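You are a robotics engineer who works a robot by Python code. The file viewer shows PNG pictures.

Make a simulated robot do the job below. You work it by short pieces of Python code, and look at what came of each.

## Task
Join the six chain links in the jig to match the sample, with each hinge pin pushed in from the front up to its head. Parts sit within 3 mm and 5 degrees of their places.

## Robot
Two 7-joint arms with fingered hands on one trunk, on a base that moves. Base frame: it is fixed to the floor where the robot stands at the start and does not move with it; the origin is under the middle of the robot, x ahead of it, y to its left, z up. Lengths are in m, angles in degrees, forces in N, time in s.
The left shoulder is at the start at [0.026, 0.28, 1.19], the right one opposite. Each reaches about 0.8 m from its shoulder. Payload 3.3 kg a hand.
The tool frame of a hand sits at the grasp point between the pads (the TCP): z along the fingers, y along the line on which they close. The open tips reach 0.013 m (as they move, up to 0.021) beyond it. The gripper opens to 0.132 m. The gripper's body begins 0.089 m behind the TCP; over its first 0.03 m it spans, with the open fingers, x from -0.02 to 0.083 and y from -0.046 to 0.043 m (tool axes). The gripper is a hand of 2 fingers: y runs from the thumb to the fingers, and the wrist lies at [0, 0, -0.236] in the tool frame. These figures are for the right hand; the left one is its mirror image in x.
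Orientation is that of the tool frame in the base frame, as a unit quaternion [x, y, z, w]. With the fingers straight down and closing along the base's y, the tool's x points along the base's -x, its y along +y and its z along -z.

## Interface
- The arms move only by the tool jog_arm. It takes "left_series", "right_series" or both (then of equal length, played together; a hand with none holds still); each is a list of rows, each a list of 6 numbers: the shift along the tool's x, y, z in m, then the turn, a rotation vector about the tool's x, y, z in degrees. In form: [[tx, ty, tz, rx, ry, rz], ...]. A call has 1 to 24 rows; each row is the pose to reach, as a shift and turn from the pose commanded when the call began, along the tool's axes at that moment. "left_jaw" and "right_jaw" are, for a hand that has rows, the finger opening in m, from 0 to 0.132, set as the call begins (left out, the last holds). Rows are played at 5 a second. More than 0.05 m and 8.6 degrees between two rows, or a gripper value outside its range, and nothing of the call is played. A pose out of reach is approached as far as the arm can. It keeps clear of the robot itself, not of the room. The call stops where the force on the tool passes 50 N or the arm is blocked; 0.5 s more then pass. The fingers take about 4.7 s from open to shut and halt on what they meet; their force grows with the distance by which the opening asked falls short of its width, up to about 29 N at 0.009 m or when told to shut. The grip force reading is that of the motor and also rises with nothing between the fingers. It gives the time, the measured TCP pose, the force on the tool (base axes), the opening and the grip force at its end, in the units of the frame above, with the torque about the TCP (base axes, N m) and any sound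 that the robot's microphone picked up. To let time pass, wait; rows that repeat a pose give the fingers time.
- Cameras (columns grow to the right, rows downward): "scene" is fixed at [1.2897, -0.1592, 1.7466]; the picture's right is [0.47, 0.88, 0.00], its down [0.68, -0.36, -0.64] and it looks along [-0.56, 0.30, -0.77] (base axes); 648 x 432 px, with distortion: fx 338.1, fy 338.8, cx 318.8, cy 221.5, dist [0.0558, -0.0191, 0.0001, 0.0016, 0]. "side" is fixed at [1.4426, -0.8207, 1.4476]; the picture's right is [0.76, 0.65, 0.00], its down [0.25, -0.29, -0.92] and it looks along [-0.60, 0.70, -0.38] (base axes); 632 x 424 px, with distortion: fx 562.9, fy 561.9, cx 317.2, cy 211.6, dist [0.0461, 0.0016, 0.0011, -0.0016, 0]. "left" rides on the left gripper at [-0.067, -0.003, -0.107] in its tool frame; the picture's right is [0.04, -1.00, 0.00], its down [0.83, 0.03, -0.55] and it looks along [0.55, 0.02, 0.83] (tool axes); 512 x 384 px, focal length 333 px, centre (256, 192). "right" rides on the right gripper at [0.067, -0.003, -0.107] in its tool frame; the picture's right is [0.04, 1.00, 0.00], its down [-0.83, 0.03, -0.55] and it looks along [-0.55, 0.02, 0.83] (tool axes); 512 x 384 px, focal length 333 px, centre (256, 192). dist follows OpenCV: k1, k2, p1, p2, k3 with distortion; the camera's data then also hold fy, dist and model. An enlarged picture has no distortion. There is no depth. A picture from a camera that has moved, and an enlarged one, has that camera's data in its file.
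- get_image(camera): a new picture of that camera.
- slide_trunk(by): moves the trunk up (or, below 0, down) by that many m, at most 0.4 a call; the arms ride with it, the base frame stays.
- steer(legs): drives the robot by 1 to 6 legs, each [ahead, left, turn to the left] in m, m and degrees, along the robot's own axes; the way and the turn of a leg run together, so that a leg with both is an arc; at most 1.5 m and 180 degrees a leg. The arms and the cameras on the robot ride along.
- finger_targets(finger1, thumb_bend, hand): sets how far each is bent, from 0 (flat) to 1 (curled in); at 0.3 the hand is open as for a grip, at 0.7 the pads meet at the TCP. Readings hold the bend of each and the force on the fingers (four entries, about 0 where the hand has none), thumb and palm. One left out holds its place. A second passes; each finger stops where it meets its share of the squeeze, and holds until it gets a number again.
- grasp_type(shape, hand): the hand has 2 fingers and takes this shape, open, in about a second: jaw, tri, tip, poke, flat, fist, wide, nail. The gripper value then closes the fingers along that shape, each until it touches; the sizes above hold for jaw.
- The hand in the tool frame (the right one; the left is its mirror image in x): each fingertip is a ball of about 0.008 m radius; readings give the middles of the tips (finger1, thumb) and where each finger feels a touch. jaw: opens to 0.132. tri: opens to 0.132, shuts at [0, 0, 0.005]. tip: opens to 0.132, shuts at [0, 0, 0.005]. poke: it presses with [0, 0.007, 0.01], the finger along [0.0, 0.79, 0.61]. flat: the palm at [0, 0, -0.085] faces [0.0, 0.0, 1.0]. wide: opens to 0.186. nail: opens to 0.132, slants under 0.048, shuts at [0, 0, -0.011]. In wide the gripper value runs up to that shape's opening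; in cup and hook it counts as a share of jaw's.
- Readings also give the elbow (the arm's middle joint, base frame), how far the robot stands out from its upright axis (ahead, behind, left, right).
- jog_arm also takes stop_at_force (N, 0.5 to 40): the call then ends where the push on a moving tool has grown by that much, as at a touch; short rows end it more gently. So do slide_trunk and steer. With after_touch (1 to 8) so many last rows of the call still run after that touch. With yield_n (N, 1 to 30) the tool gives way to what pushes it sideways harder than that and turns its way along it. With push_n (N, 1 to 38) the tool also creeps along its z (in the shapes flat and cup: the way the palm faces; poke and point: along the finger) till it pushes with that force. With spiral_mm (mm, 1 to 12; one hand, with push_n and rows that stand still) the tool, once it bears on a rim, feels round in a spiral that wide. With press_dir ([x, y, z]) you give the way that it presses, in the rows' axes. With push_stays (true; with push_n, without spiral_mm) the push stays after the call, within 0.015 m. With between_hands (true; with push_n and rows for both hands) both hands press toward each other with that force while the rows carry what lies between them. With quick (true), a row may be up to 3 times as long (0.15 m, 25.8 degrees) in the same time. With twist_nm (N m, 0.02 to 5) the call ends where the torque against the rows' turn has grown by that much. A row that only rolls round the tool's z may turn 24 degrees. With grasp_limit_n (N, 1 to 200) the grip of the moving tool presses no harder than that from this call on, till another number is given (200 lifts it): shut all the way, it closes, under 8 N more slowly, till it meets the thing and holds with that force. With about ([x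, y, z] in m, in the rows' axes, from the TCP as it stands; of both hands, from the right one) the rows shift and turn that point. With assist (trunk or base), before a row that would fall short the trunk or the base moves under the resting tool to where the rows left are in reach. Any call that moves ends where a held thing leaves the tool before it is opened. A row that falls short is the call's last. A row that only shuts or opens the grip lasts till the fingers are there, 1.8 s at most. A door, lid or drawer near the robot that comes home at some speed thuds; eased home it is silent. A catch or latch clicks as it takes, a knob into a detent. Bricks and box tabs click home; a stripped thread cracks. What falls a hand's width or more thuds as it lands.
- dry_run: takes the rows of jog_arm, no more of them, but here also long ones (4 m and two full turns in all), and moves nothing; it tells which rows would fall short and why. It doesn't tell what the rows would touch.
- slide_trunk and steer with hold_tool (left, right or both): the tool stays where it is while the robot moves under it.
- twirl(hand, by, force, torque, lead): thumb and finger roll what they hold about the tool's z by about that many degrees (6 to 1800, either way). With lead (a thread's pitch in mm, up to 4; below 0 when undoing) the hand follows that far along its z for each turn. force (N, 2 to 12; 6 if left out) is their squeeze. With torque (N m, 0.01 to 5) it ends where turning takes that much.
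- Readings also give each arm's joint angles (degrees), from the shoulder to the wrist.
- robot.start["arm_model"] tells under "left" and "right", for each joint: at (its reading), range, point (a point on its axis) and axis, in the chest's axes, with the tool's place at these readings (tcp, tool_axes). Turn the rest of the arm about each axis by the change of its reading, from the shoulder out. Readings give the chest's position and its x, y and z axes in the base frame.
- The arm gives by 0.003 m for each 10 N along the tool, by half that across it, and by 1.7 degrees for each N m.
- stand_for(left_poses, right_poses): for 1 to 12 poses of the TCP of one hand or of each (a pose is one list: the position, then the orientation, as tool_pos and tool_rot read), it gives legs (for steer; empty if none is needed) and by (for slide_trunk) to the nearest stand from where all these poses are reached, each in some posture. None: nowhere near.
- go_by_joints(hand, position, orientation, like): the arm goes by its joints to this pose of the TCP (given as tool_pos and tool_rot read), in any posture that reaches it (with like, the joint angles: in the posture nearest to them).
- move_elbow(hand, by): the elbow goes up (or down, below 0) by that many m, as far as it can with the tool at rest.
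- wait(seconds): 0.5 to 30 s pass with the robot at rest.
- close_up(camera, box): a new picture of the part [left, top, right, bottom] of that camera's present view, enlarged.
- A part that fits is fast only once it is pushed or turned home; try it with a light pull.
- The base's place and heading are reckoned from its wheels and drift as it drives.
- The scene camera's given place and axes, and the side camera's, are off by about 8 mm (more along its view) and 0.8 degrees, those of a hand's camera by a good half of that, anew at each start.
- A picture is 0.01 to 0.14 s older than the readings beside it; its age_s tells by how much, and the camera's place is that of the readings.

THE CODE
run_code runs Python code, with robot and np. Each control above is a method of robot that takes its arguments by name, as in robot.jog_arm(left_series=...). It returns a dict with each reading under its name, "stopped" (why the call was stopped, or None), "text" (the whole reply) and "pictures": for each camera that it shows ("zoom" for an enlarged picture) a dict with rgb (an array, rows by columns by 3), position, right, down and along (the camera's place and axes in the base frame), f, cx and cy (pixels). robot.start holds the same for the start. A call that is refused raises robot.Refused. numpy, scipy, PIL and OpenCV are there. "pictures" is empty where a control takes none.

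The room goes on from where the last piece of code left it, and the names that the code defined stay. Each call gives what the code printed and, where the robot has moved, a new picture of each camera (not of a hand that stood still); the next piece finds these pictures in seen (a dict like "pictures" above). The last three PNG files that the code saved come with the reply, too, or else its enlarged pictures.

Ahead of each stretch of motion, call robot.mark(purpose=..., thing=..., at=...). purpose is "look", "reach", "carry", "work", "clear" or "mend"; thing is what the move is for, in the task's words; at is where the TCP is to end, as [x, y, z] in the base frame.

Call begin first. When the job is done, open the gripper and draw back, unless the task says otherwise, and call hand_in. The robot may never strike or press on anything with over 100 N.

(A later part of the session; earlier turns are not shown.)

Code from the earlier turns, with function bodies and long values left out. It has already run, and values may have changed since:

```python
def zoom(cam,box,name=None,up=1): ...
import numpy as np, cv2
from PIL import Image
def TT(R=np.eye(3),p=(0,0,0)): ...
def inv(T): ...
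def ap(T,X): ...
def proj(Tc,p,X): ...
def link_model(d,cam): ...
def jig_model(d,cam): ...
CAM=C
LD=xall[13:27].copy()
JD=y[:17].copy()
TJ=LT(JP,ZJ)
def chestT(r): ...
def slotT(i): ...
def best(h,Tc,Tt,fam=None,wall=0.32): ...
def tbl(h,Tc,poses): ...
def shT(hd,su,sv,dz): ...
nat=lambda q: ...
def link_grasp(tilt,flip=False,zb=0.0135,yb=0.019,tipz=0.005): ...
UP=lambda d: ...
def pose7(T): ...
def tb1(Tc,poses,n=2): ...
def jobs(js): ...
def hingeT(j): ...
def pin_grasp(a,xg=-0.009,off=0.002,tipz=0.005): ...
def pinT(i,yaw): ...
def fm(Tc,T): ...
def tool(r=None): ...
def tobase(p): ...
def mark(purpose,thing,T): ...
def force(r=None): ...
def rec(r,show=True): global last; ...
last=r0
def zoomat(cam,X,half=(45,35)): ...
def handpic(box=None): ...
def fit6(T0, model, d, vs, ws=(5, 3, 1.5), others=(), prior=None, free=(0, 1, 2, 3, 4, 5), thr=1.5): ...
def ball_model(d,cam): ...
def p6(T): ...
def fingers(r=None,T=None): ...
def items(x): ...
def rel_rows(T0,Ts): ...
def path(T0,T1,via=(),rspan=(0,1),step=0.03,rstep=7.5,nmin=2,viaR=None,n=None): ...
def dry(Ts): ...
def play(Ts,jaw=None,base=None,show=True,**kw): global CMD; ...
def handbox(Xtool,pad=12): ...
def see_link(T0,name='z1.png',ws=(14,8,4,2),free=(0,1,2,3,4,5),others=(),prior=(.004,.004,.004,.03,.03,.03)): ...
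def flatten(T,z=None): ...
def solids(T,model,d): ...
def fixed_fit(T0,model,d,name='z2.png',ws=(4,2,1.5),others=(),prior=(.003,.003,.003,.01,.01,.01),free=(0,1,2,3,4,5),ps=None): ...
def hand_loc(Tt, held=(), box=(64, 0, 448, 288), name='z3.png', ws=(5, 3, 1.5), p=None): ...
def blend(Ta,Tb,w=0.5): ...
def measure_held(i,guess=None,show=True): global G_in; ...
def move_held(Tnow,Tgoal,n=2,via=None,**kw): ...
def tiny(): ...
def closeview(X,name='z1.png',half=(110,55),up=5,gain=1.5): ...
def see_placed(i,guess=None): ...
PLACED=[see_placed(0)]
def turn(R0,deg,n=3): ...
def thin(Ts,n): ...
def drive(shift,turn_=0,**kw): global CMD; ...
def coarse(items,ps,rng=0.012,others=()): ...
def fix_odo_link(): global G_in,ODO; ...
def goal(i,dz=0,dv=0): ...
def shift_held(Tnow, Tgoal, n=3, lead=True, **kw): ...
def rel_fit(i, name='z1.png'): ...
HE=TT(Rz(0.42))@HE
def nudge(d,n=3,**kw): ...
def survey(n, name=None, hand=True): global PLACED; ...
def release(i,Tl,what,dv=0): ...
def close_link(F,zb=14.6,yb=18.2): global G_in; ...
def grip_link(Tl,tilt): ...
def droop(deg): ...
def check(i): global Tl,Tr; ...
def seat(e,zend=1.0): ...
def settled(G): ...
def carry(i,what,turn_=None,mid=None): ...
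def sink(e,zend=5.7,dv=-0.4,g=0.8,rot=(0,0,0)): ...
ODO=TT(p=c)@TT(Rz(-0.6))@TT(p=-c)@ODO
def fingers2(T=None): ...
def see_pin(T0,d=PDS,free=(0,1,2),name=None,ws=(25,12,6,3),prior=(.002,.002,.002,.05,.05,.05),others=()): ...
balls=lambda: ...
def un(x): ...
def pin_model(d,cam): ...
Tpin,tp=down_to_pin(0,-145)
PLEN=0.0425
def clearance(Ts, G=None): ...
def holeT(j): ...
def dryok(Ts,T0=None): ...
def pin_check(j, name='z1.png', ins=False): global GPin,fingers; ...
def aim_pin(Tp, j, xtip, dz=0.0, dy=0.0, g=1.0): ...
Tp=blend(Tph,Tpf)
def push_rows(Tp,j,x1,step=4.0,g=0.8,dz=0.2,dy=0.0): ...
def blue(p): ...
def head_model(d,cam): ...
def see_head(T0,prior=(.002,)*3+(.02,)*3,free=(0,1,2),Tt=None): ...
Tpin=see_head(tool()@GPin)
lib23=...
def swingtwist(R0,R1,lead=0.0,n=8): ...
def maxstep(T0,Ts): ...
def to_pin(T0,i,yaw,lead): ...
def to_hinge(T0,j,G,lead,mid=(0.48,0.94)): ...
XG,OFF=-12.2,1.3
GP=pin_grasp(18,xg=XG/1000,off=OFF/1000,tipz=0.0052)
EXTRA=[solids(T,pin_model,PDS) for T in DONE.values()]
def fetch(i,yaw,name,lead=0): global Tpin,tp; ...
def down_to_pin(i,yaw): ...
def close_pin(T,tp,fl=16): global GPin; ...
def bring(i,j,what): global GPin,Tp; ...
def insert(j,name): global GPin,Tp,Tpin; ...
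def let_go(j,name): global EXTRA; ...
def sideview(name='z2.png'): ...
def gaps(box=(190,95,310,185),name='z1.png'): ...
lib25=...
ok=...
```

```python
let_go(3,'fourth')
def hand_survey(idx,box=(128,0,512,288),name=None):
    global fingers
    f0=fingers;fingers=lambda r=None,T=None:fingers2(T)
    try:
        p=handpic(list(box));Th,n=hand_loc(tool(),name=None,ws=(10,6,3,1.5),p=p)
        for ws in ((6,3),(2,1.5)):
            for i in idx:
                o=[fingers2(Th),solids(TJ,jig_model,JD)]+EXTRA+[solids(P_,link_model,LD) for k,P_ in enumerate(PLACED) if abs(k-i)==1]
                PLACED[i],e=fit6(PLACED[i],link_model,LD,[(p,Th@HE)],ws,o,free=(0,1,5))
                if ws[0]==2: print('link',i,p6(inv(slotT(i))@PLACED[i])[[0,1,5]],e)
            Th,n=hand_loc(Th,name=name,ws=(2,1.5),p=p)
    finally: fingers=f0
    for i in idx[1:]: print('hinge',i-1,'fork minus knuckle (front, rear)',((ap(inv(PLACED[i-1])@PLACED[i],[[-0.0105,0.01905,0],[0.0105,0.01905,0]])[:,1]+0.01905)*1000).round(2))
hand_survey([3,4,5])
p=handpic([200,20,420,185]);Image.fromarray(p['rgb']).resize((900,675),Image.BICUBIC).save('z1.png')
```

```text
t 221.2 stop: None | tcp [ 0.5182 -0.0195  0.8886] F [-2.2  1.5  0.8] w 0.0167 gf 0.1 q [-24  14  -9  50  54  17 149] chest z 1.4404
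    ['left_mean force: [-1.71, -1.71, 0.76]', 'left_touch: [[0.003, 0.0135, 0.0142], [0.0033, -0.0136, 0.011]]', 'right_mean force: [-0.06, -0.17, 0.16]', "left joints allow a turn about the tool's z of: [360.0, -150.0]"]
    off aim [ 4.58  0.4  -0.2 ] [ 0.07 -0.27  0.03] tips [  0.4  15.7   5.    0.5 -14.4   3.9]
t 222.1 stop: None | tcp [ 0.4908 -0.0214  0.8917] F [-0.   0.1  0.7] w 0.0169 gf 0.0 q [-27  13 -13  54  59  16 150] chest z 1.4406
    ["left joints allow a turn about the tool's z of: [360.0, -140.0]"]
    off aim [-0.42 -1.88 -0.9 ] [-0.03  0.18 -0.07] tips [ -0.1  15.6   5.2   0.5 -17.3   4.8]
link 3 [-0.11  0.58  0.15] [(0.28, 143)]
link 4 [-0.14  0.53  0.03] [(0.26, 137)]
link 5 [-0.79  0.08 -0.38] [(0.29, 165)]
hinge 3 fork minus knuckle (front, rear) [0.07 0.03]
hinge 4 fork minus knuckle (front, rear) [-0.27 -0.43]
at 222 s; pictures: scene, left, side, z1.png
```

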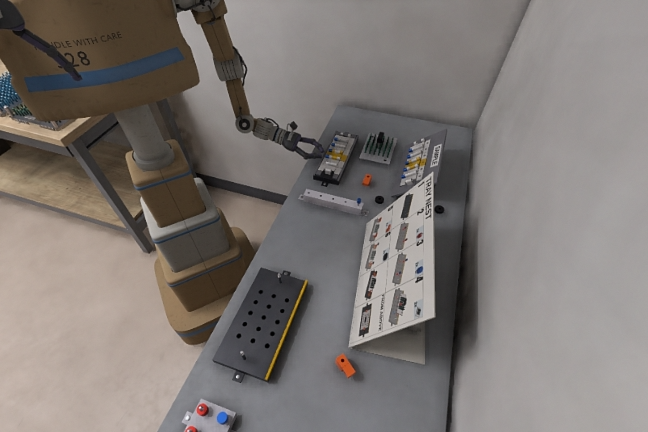

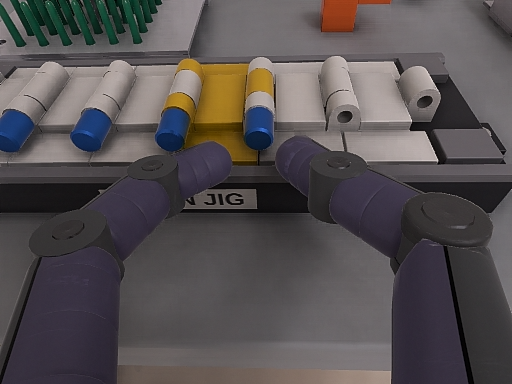

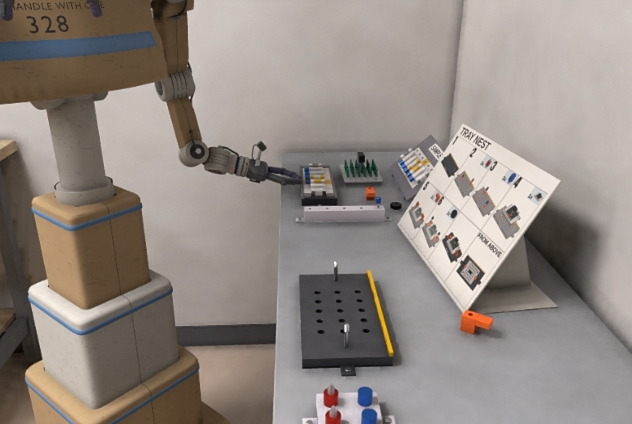

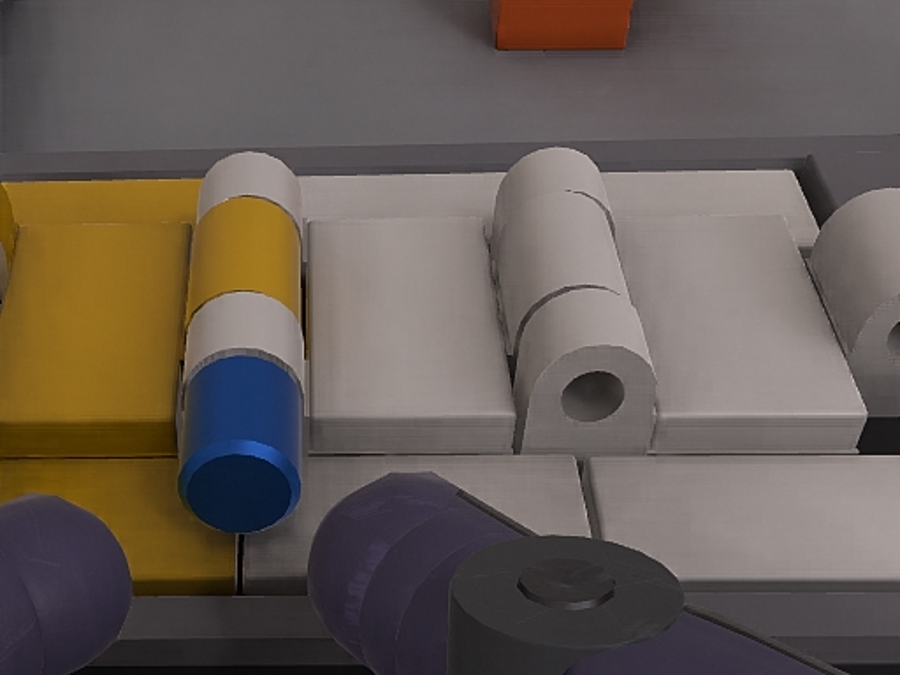

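```python
lib23=lib23.replace("-lead),n=23)","-lead),n=24)");exec(lib23)
ok=fetch(4,-153,'fifth');print(ok)
if ok and abs(tp-[XG,0,OFF]).max()<2.5: ok=close_pin(Tpin,tp);print(ok)
else: ok=False
if ok: ok=bring(4,4,'fifth hinge pin to the last hinge')
tiny()
```

```text
every row is in reach (np.float64(8.1), 19) [0.018 0.043 0.012 0.024]
t 228.1 stop: None | tcp [ 0.6998 -0.2302  0.9423] F [0.4 0.  0. ] w 0.0278 gf 0.0 q [ 35  29  -7  45 -31 -68  -1] chest z 1.4404
    ["left joints allow a turn about the tool's z of: [270.0, -360.0]"]
    off aim [-0.76 -0.02  2.46] [ 0.09 -0.19 -0.37] tips [  0.1  22.4   5.4  -0.3 -23.3   4.5]
pin fit [(0.48, 78)] vs guess [ 0.31 -0.12 -0.08  0.    0.    0.  ]
t 229.7 stop: None | tcp [ 0.7014 -0.2298  0.9132] F [ 0.8 -0.6 -0.1] w 0.0278 gf 0.1 q [ 39  27 -12  32 -23 -60  -6] chest z 1.4404
    ["left joints allow a turn about the tool's z of: [190.0, -250.0]"]
    off aim [ 0.84  0.2  -0.33] [0.05 0.   0.16] tips [  0.1  22.4   5.4  -0.3 -23.3   4.5]
head fit [(0.47, 52)] [-0.17  0.06 -0.45] tips in pin [-11.5  22.5   0.7 -12.3 -23.2   1.5]
pin fit [(0.51, 80)] vs guess [-0.1  -0.08  0.04  0.    0.    0.  ]
pinch point in pin [-11.6    0.23   0.87]
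head fit [(0.64, 52)] [ 0.07  0.08 -0.  ] tips in pin [-11.5  22.5   0.7 -12.3 -23.1   1.4]
True
t 231.4 stop: None | tcp [ 0.7008 -0.2294  0.9129] F [-0.5  0.8 -0.1] w 0.0094 gf 15.7 q [ 38  27 -12  33 -24 -61  -5] chest z 1.4404
    ['left_mean force: [-0.07, 0.05, -0.17]', 'left_touch: [[0.0004, 0.0072, 0.0048], [0.0006, -0.0065, 0.004]]', 'right_mean force: [-0.05, 0.04, 0.14]', "left joints allow a turn about the tool's z of: [190.0, -250.0]"]
    off aim [-0.18  0.43 -0.78] [0. 0. 0.] tips [  0.1  12.    4.6  -0.2 -10.7   4. ]
head fit [(0.26, 23)] [-0.77  0.11  0.09] tips in pin [-11.1  11.5   1.2 -11.6 -11.2   1.7]
pin fit [(0.21, 45)] vs guess [ 0.35 -0.05 -0.22 -0.   -0.57 -0.93]
tips in pin [-11.6  11.3   1.5 -11.8 -11.4   2. ]
True
t 233.6 stop: None | tcp [ 0.7013 -0.2305  0.9539] F [ 0.5 -0.2  0. ] w 0.0093 gf 15.7 q [ 35  29  -5  47 -33 -71   0] chest z 1.4404
    ['left_touch: [[0.0013, 0.0074, 0.0046], [0.0015, -0.0064, 0.0028]]', "left joints allow a turn about the tool's z of: [270.0, -360.0]"]
    off aim [ 0.51 -1.05 -0.  ] [ 0. -0.  0.] tips [  0.1  12.    4.6  -0.2 -10.7   4. ]
pin fit [(0.17, 85)] vs guess [ 0.07  0.05  0.04 -0.   -0.47  0.2 ]
0 (0.48, 0.94) [0.011 0.008 0.008] (np.float64(8.3), 20) every row is in reach
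t 239.4 stop: None | tcp [ 0.4651 -0.059   0.8875] F [ 1.   0.5 -0.5] w 0.0093 gf 16.4 q [-30  14 -20  62  61   9 145] chest z 1.4389
    ['left_touch: [[0.0017, 0.0064, 0.0049], [0.001, -0.0059, 0.0048]]', "left joints allow a turn about the tool's z of: [340.0, -70.0]"]
    off aim [-0.21  0.94 -0.35] [-0.1   0.08  0.14] tips [  0.1  12.    4.6  -0.2 -10.7   4. ]
pin fit [(0.22, 93)] vs guess [-0.23 -0.    0.09 -0.    0.37  0.01]
read  tip [-7.95  1.07  0.18] head [-50.44   0.96   0.52] yaw,rise [ 0.15 -0.45]
hand  tip [-7.16  0.21 -0.99] head [-49.66   0.08  -0.57] yaw,rise [ 0.18 -0.58]
fixed tip [-7.18  0.21  0.18] head [-49.68   0.08   0.49] yaw,rise [ 0.18 -0.41]
tips in pin [-11.4  11.3   1.4 -11.6 -11.4   1.9] [139, 0, 0, 15, 105, 135, 191] [(0.33, 96), (0.53, 82)]
at 239 s; pictures: scene, left, side, z0.png
```

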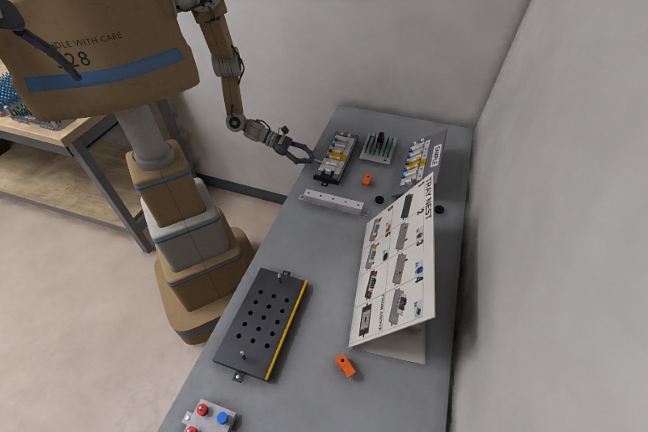

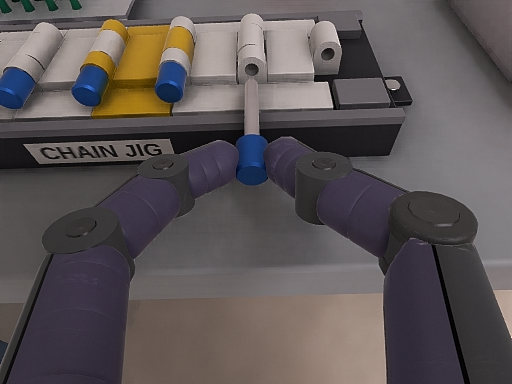

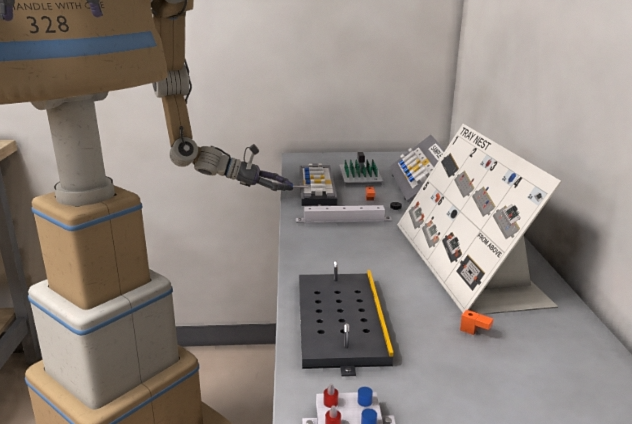

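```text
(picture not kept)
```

```python
ok=insert(4,'fifth');print(ok)
if not ok: gaps()
```

```text
t 241.6 stop: None | tcp [ 0.499  -0.0588  0.8868] F [ 0.  -0.7  0. ] w 0.0093 gf 16.2 q [-27  16 -19  61  58   8 145] chest z 1.4389
    ['left_touch: [[0.001, 0.0068, 0.0055], [0.0009, -0.0062, 0.004]]', "left joints allow a turn about the tool's z of: [350.0, -80.0]"]
    off aim [-0.27  0.21 -0.78] [0.14 0.09 0.17] tips [  0.1  12.    4.6  -0.2 -10.7   4. ]
pin fit [(0.34, 58)] vs guess [-0.18 -0.02  0.04 -0.    0.41 -0.04]
read  tip [25.76  1.25 -0.45] head [-16.74   1.15  -0.05] yaw,rise [ 0.13 -0.54]
hand  tip [25.72  0.1  -1.18] head [-16.78   0.    -0.73] yaw,rise [ 0.13 -0.61]
fixed tip [25.78  0.1  -0.09] head [-16.72   0.     0.01] yaw,rise [ 0.13 -0.14]
tips in pin [-11.3  11.4   1.3 -11.5 -11.4   1.8] [101, 0, 0, 8, 74, 122, 175] [(0.41, 57), (0.22, 54)]
t 243.3 stop: None | tcp [ 0.518  -0.0601  0.8876] F [-6.9 -0.2  1. ] w 0.0093 gf 16.0 q [-25  17 -18  60  56   6 145] chest z 1.44
    ['left_touch: [[0.0017, 0.0073, 0.0057], [0.0004, -0.0064, 0.0051]]', "left joints allow a turn about the tool's z of: [360.0, -140.0]"]
    off aim [-4.51 -1.26  0.58] [0. 0. 0.] tips [  0.1  12.    4.6  -0.2 -10.7   4. ]
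head fit [(0.29, 24)] [-0.7   0.02  0.11] tips in pin [-10.6  11.3   1.2 -10.8 -11.4   1.7]
[14.8, 0.0, 0.1, 0.0, 16.1, 0.1] [0.03, 0.06, -0.02]
True
at 243 s; pictures: scene, left, side, z1.png
```

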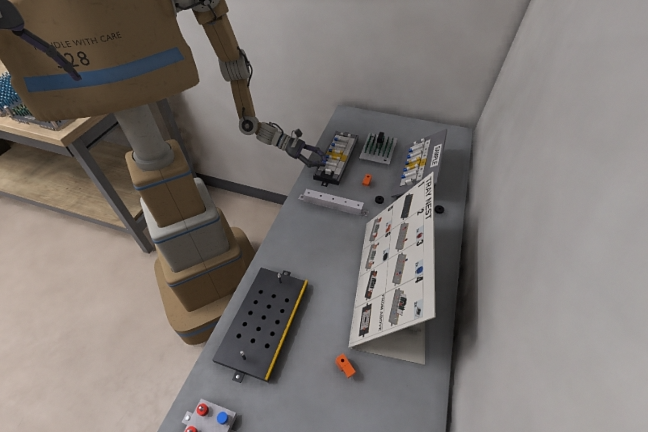

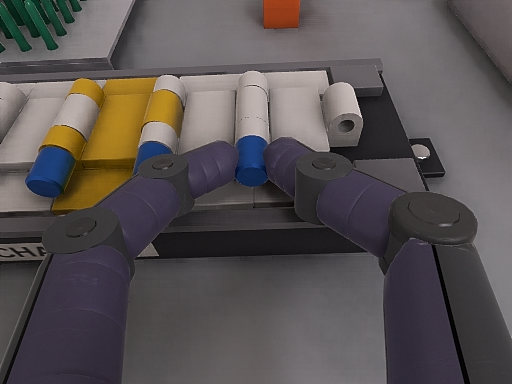

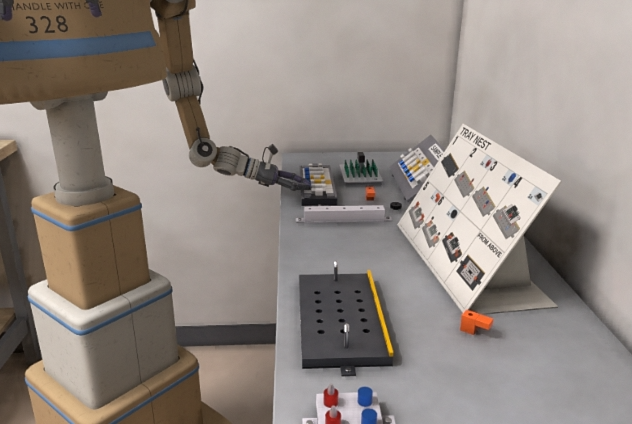

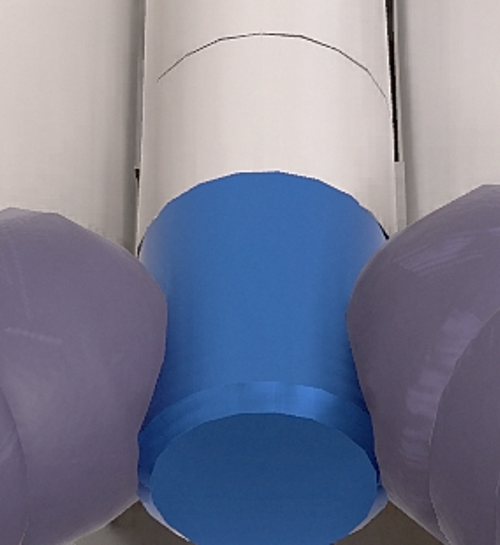

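```python
let_go(4,'fifth');sideview('z1.png')
a=zoomat('scene',TJ[:3,3]);u=proj(CAM['scene'],a,TJ[:3,3]).astype(int)
im=a['rgb'][max(u[1]-175,0):u[1]+175,u[0]-150:u[0]+150];Image.fromarray(cv2.resize((255*(im/im.max())**0.75).astype(np.uint8),None,fx=2.6,fy=2.6,interpolation=cv2.INTER_CUBIC)).save('z2.png')
survey(6)
```

```text
t 244.6 stop: None | tcp [ 0.5183 -0.0603  0.8878] F [-3.1  0.5  1.4] w 0.0165 gf 0.1 q [-25  17 -18  60  56   6 145] chest z 1.4396
    ['left_mean force: [-1.69, -2.08, 0.31]', 'left_touch: [[0.0019, 0.0349, -0.0014], [0.002, -0.0164, 0.0145]]', 'right_mean force: [-0.27, 0.37, 0.17]', "left joints allow a turn about the tool's z of: [360.0, -90.0]"]
    off aim [2.68 0.12 0.  ] [0.06 0.08 0.17] tips [  0.8  14.3   5.   -0.1 -13.6   3.8]
t 245.8 stop: None | tcp [ 0.4946 -0.0582  0.8916] F [-0.4  0.3  0.1] w 0.0183 gf 0.1 q [-28  16 -21  62  60   6 145] chest z 1.4396
    ["left joints allow a turn about the tool's z of: [340.0, -70.0]"]
    off aim [ 3.28  2.2  -0.2 ] [-0.02  0.01 -0.15] tips [  0.4  17.2   5.1  -0.1 -17.3   4.5]
link 0 [ 0.4   0.25 -0.95] [(0.34, 175), (0.26, 166)] free [ 0.45  0.08  0.09 -0.08 -0.31 -1.04]
link 1 [ 0.27  0.51 -0.35] [(0.31, 160), (0.29, 139)] free [ 0.32  0.32  0.14 -0.23 -0.3  -0.43]
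link 2 [0.32 0.96 0.29] [(0.29, 160), (0.41, 140)] free [0.31 0.79 0.13 0.12 0.04 0.28]
link 3 [ 0.4   1.18 -0.09] [(0.36, 162), (0.51, 135)] free [ 0.37  1.42 -0.34  0.62 -0.01 -0.23]
link 4 [ 0.43  0.65 -0.47] [(0.28, 156), (0.32, 151)] free [ 0.48  0.62 -0.01  0.02 -0.27 -0.65]
link 5 [ 0.46 -0.71  0.2 ] [(0.29, 194), (0.34, 213)] free [ 0.48 -0.22 -0.32  0.01 -0.02  0.06]
at 246 s; pictures: scene, left, side, z1.png, z2.png
```

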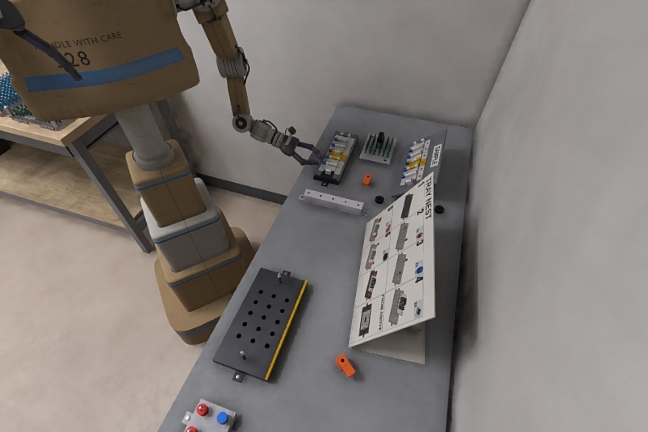

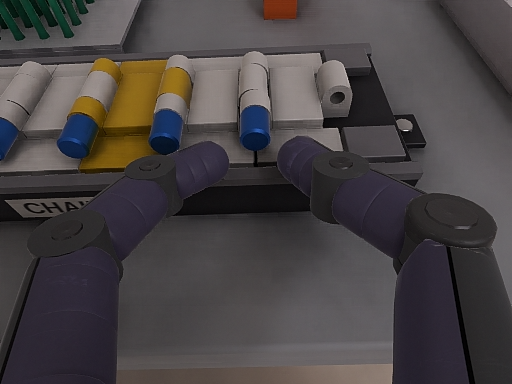

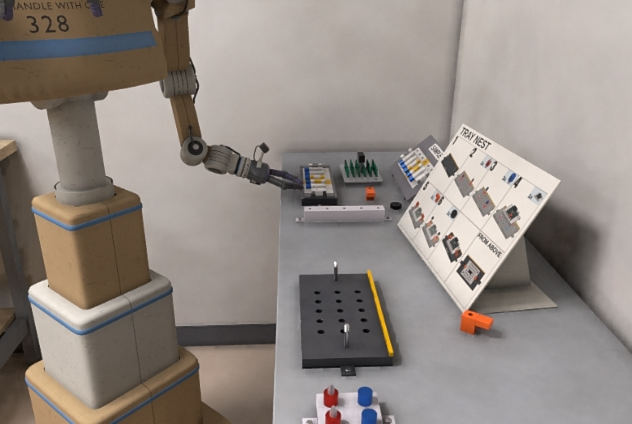

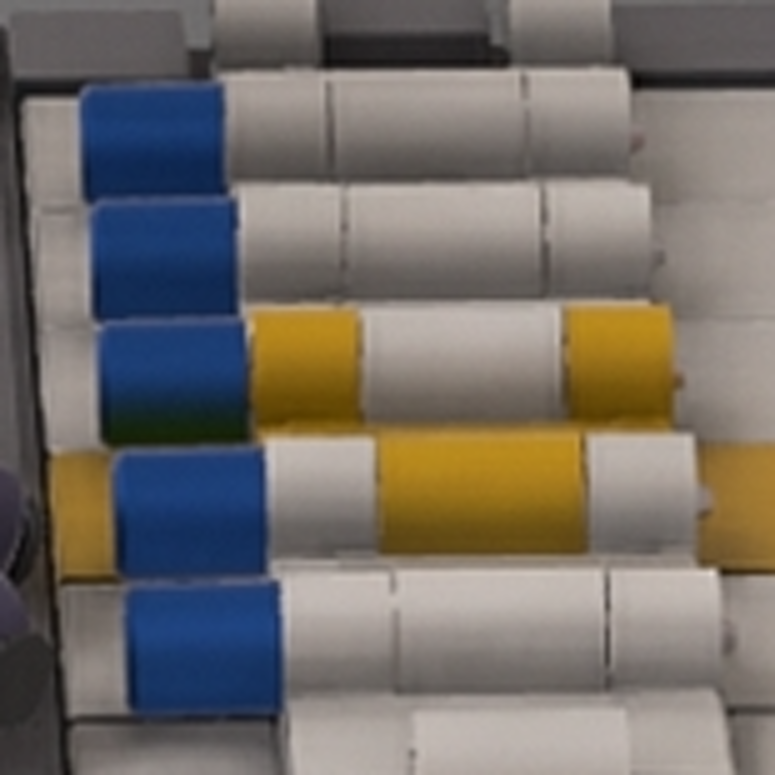

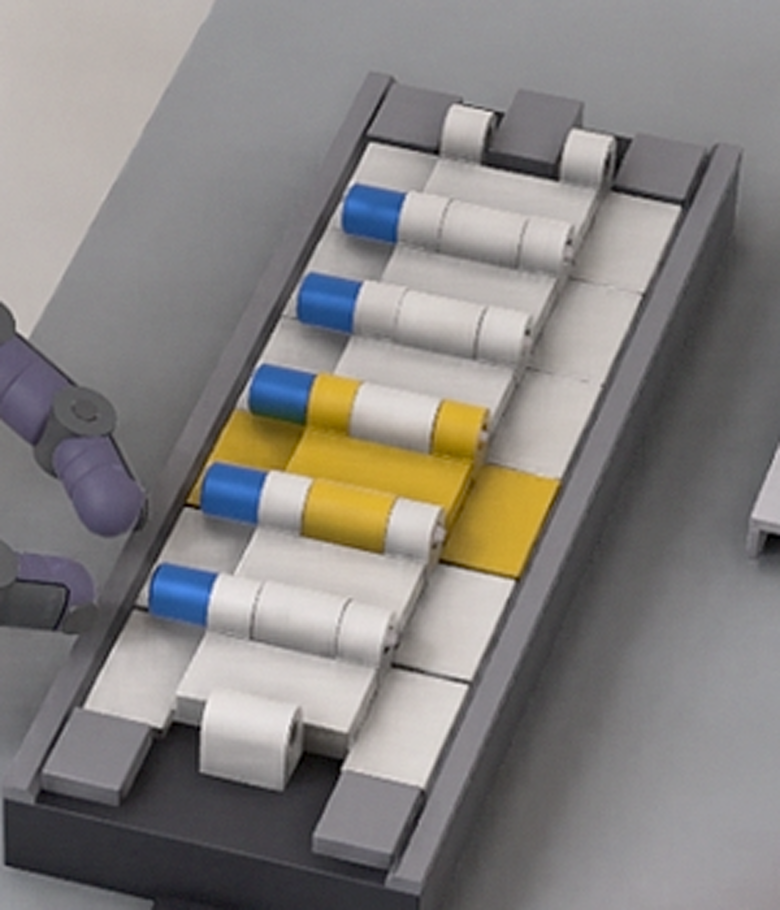

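```python
T0=tool();T1=TT(p=[-0.075,0.03,0.085])@T0
Ts=path(T0,T1,via=[T0[:3,3]+[-0.04,0,0.015]],n=10);ok,t=dryok(Ts);print(t)
if ok:
    mark('clear','finished chain',T1);r=play(Ts,jaw=0.08)
sideview('z1.png');zoom('scene',[290,100,470,220],'z2.png',1.5);
```

```text
every row is in reach
t 248.2 stop: None | tcp [ 0.4176 -0.0295  0.9769] F [ 0.7 -0.3  0.2] w 0.0793 gf 0.1 q [-50  22 -25  94  71   2 136] chest z 1.4395
    ["left joints allow a turn about the tool's z of: [310.0, -40.0]"]
    off aim [-1.99 -1.34  0.3 ] [ 0.02 -0.01  0.15] tips [ -0.3  48.2   5.3   0.3 -49.4   5.2]
at 248 s; pictures: scene, left, side, z1.png, z2.png
```

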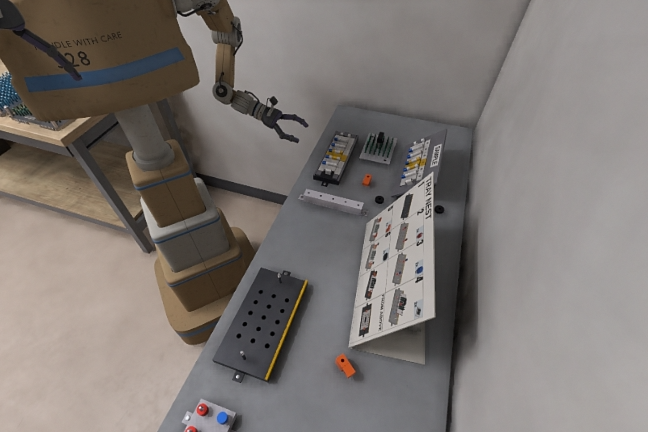

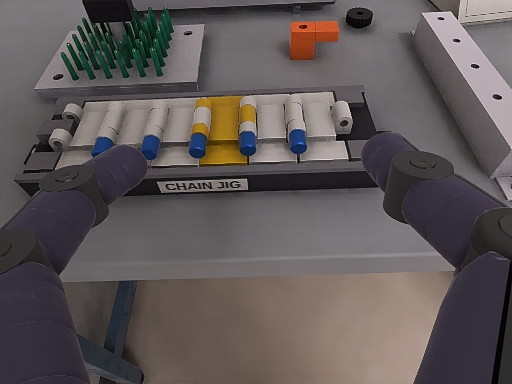

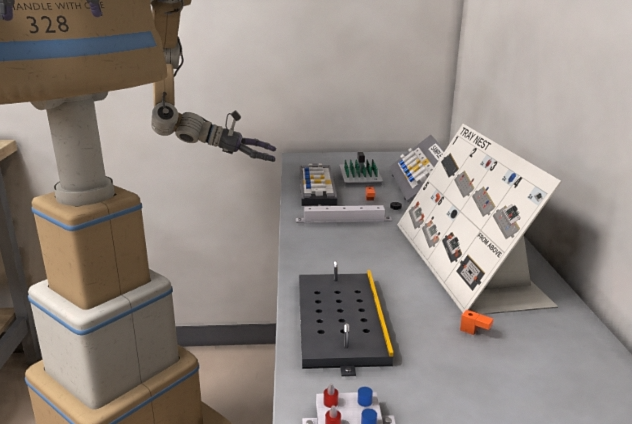

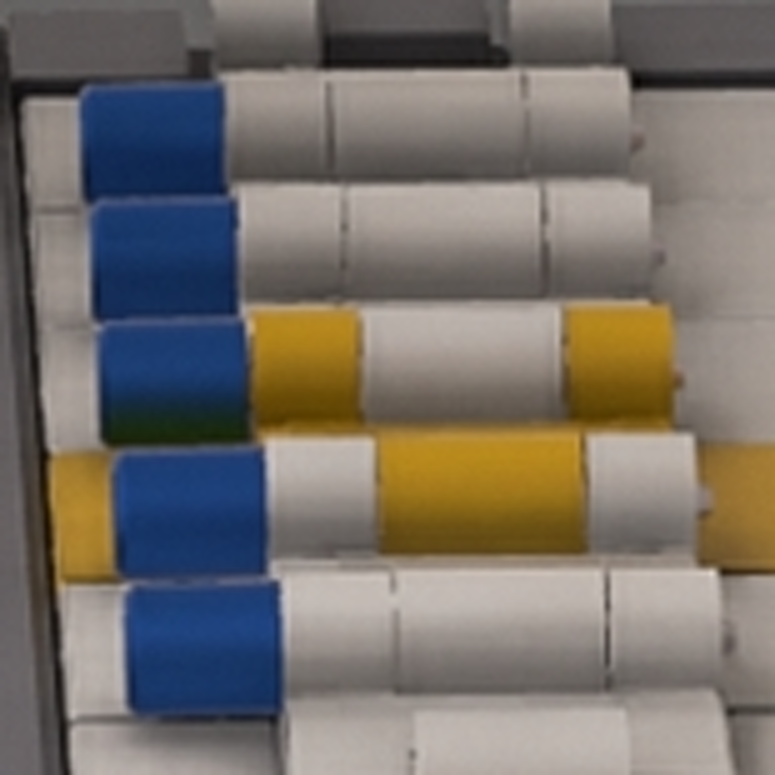

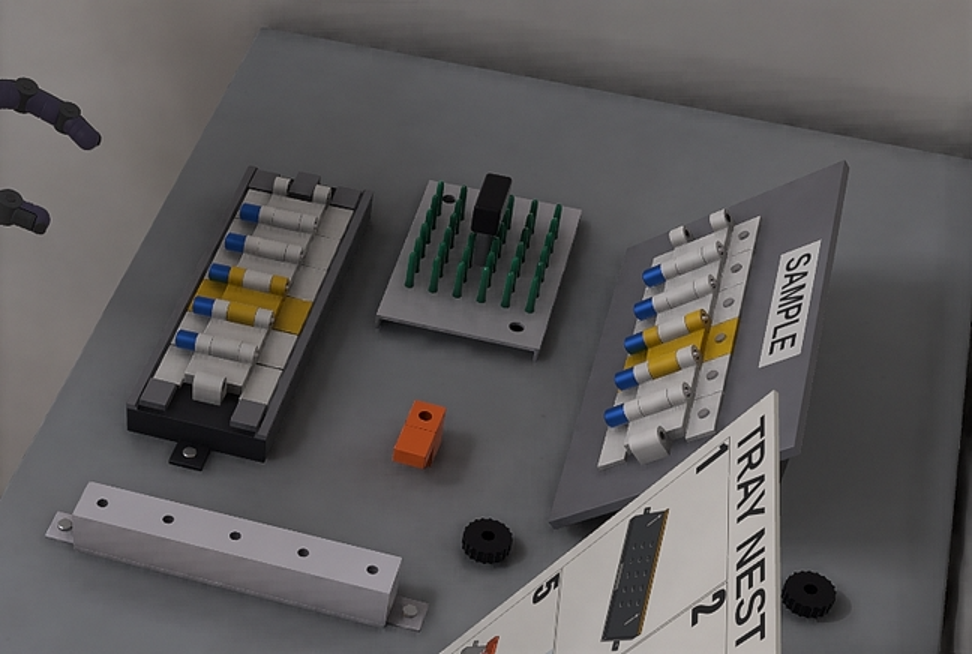

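Request:
hand_in()

```text
Handed in.
```

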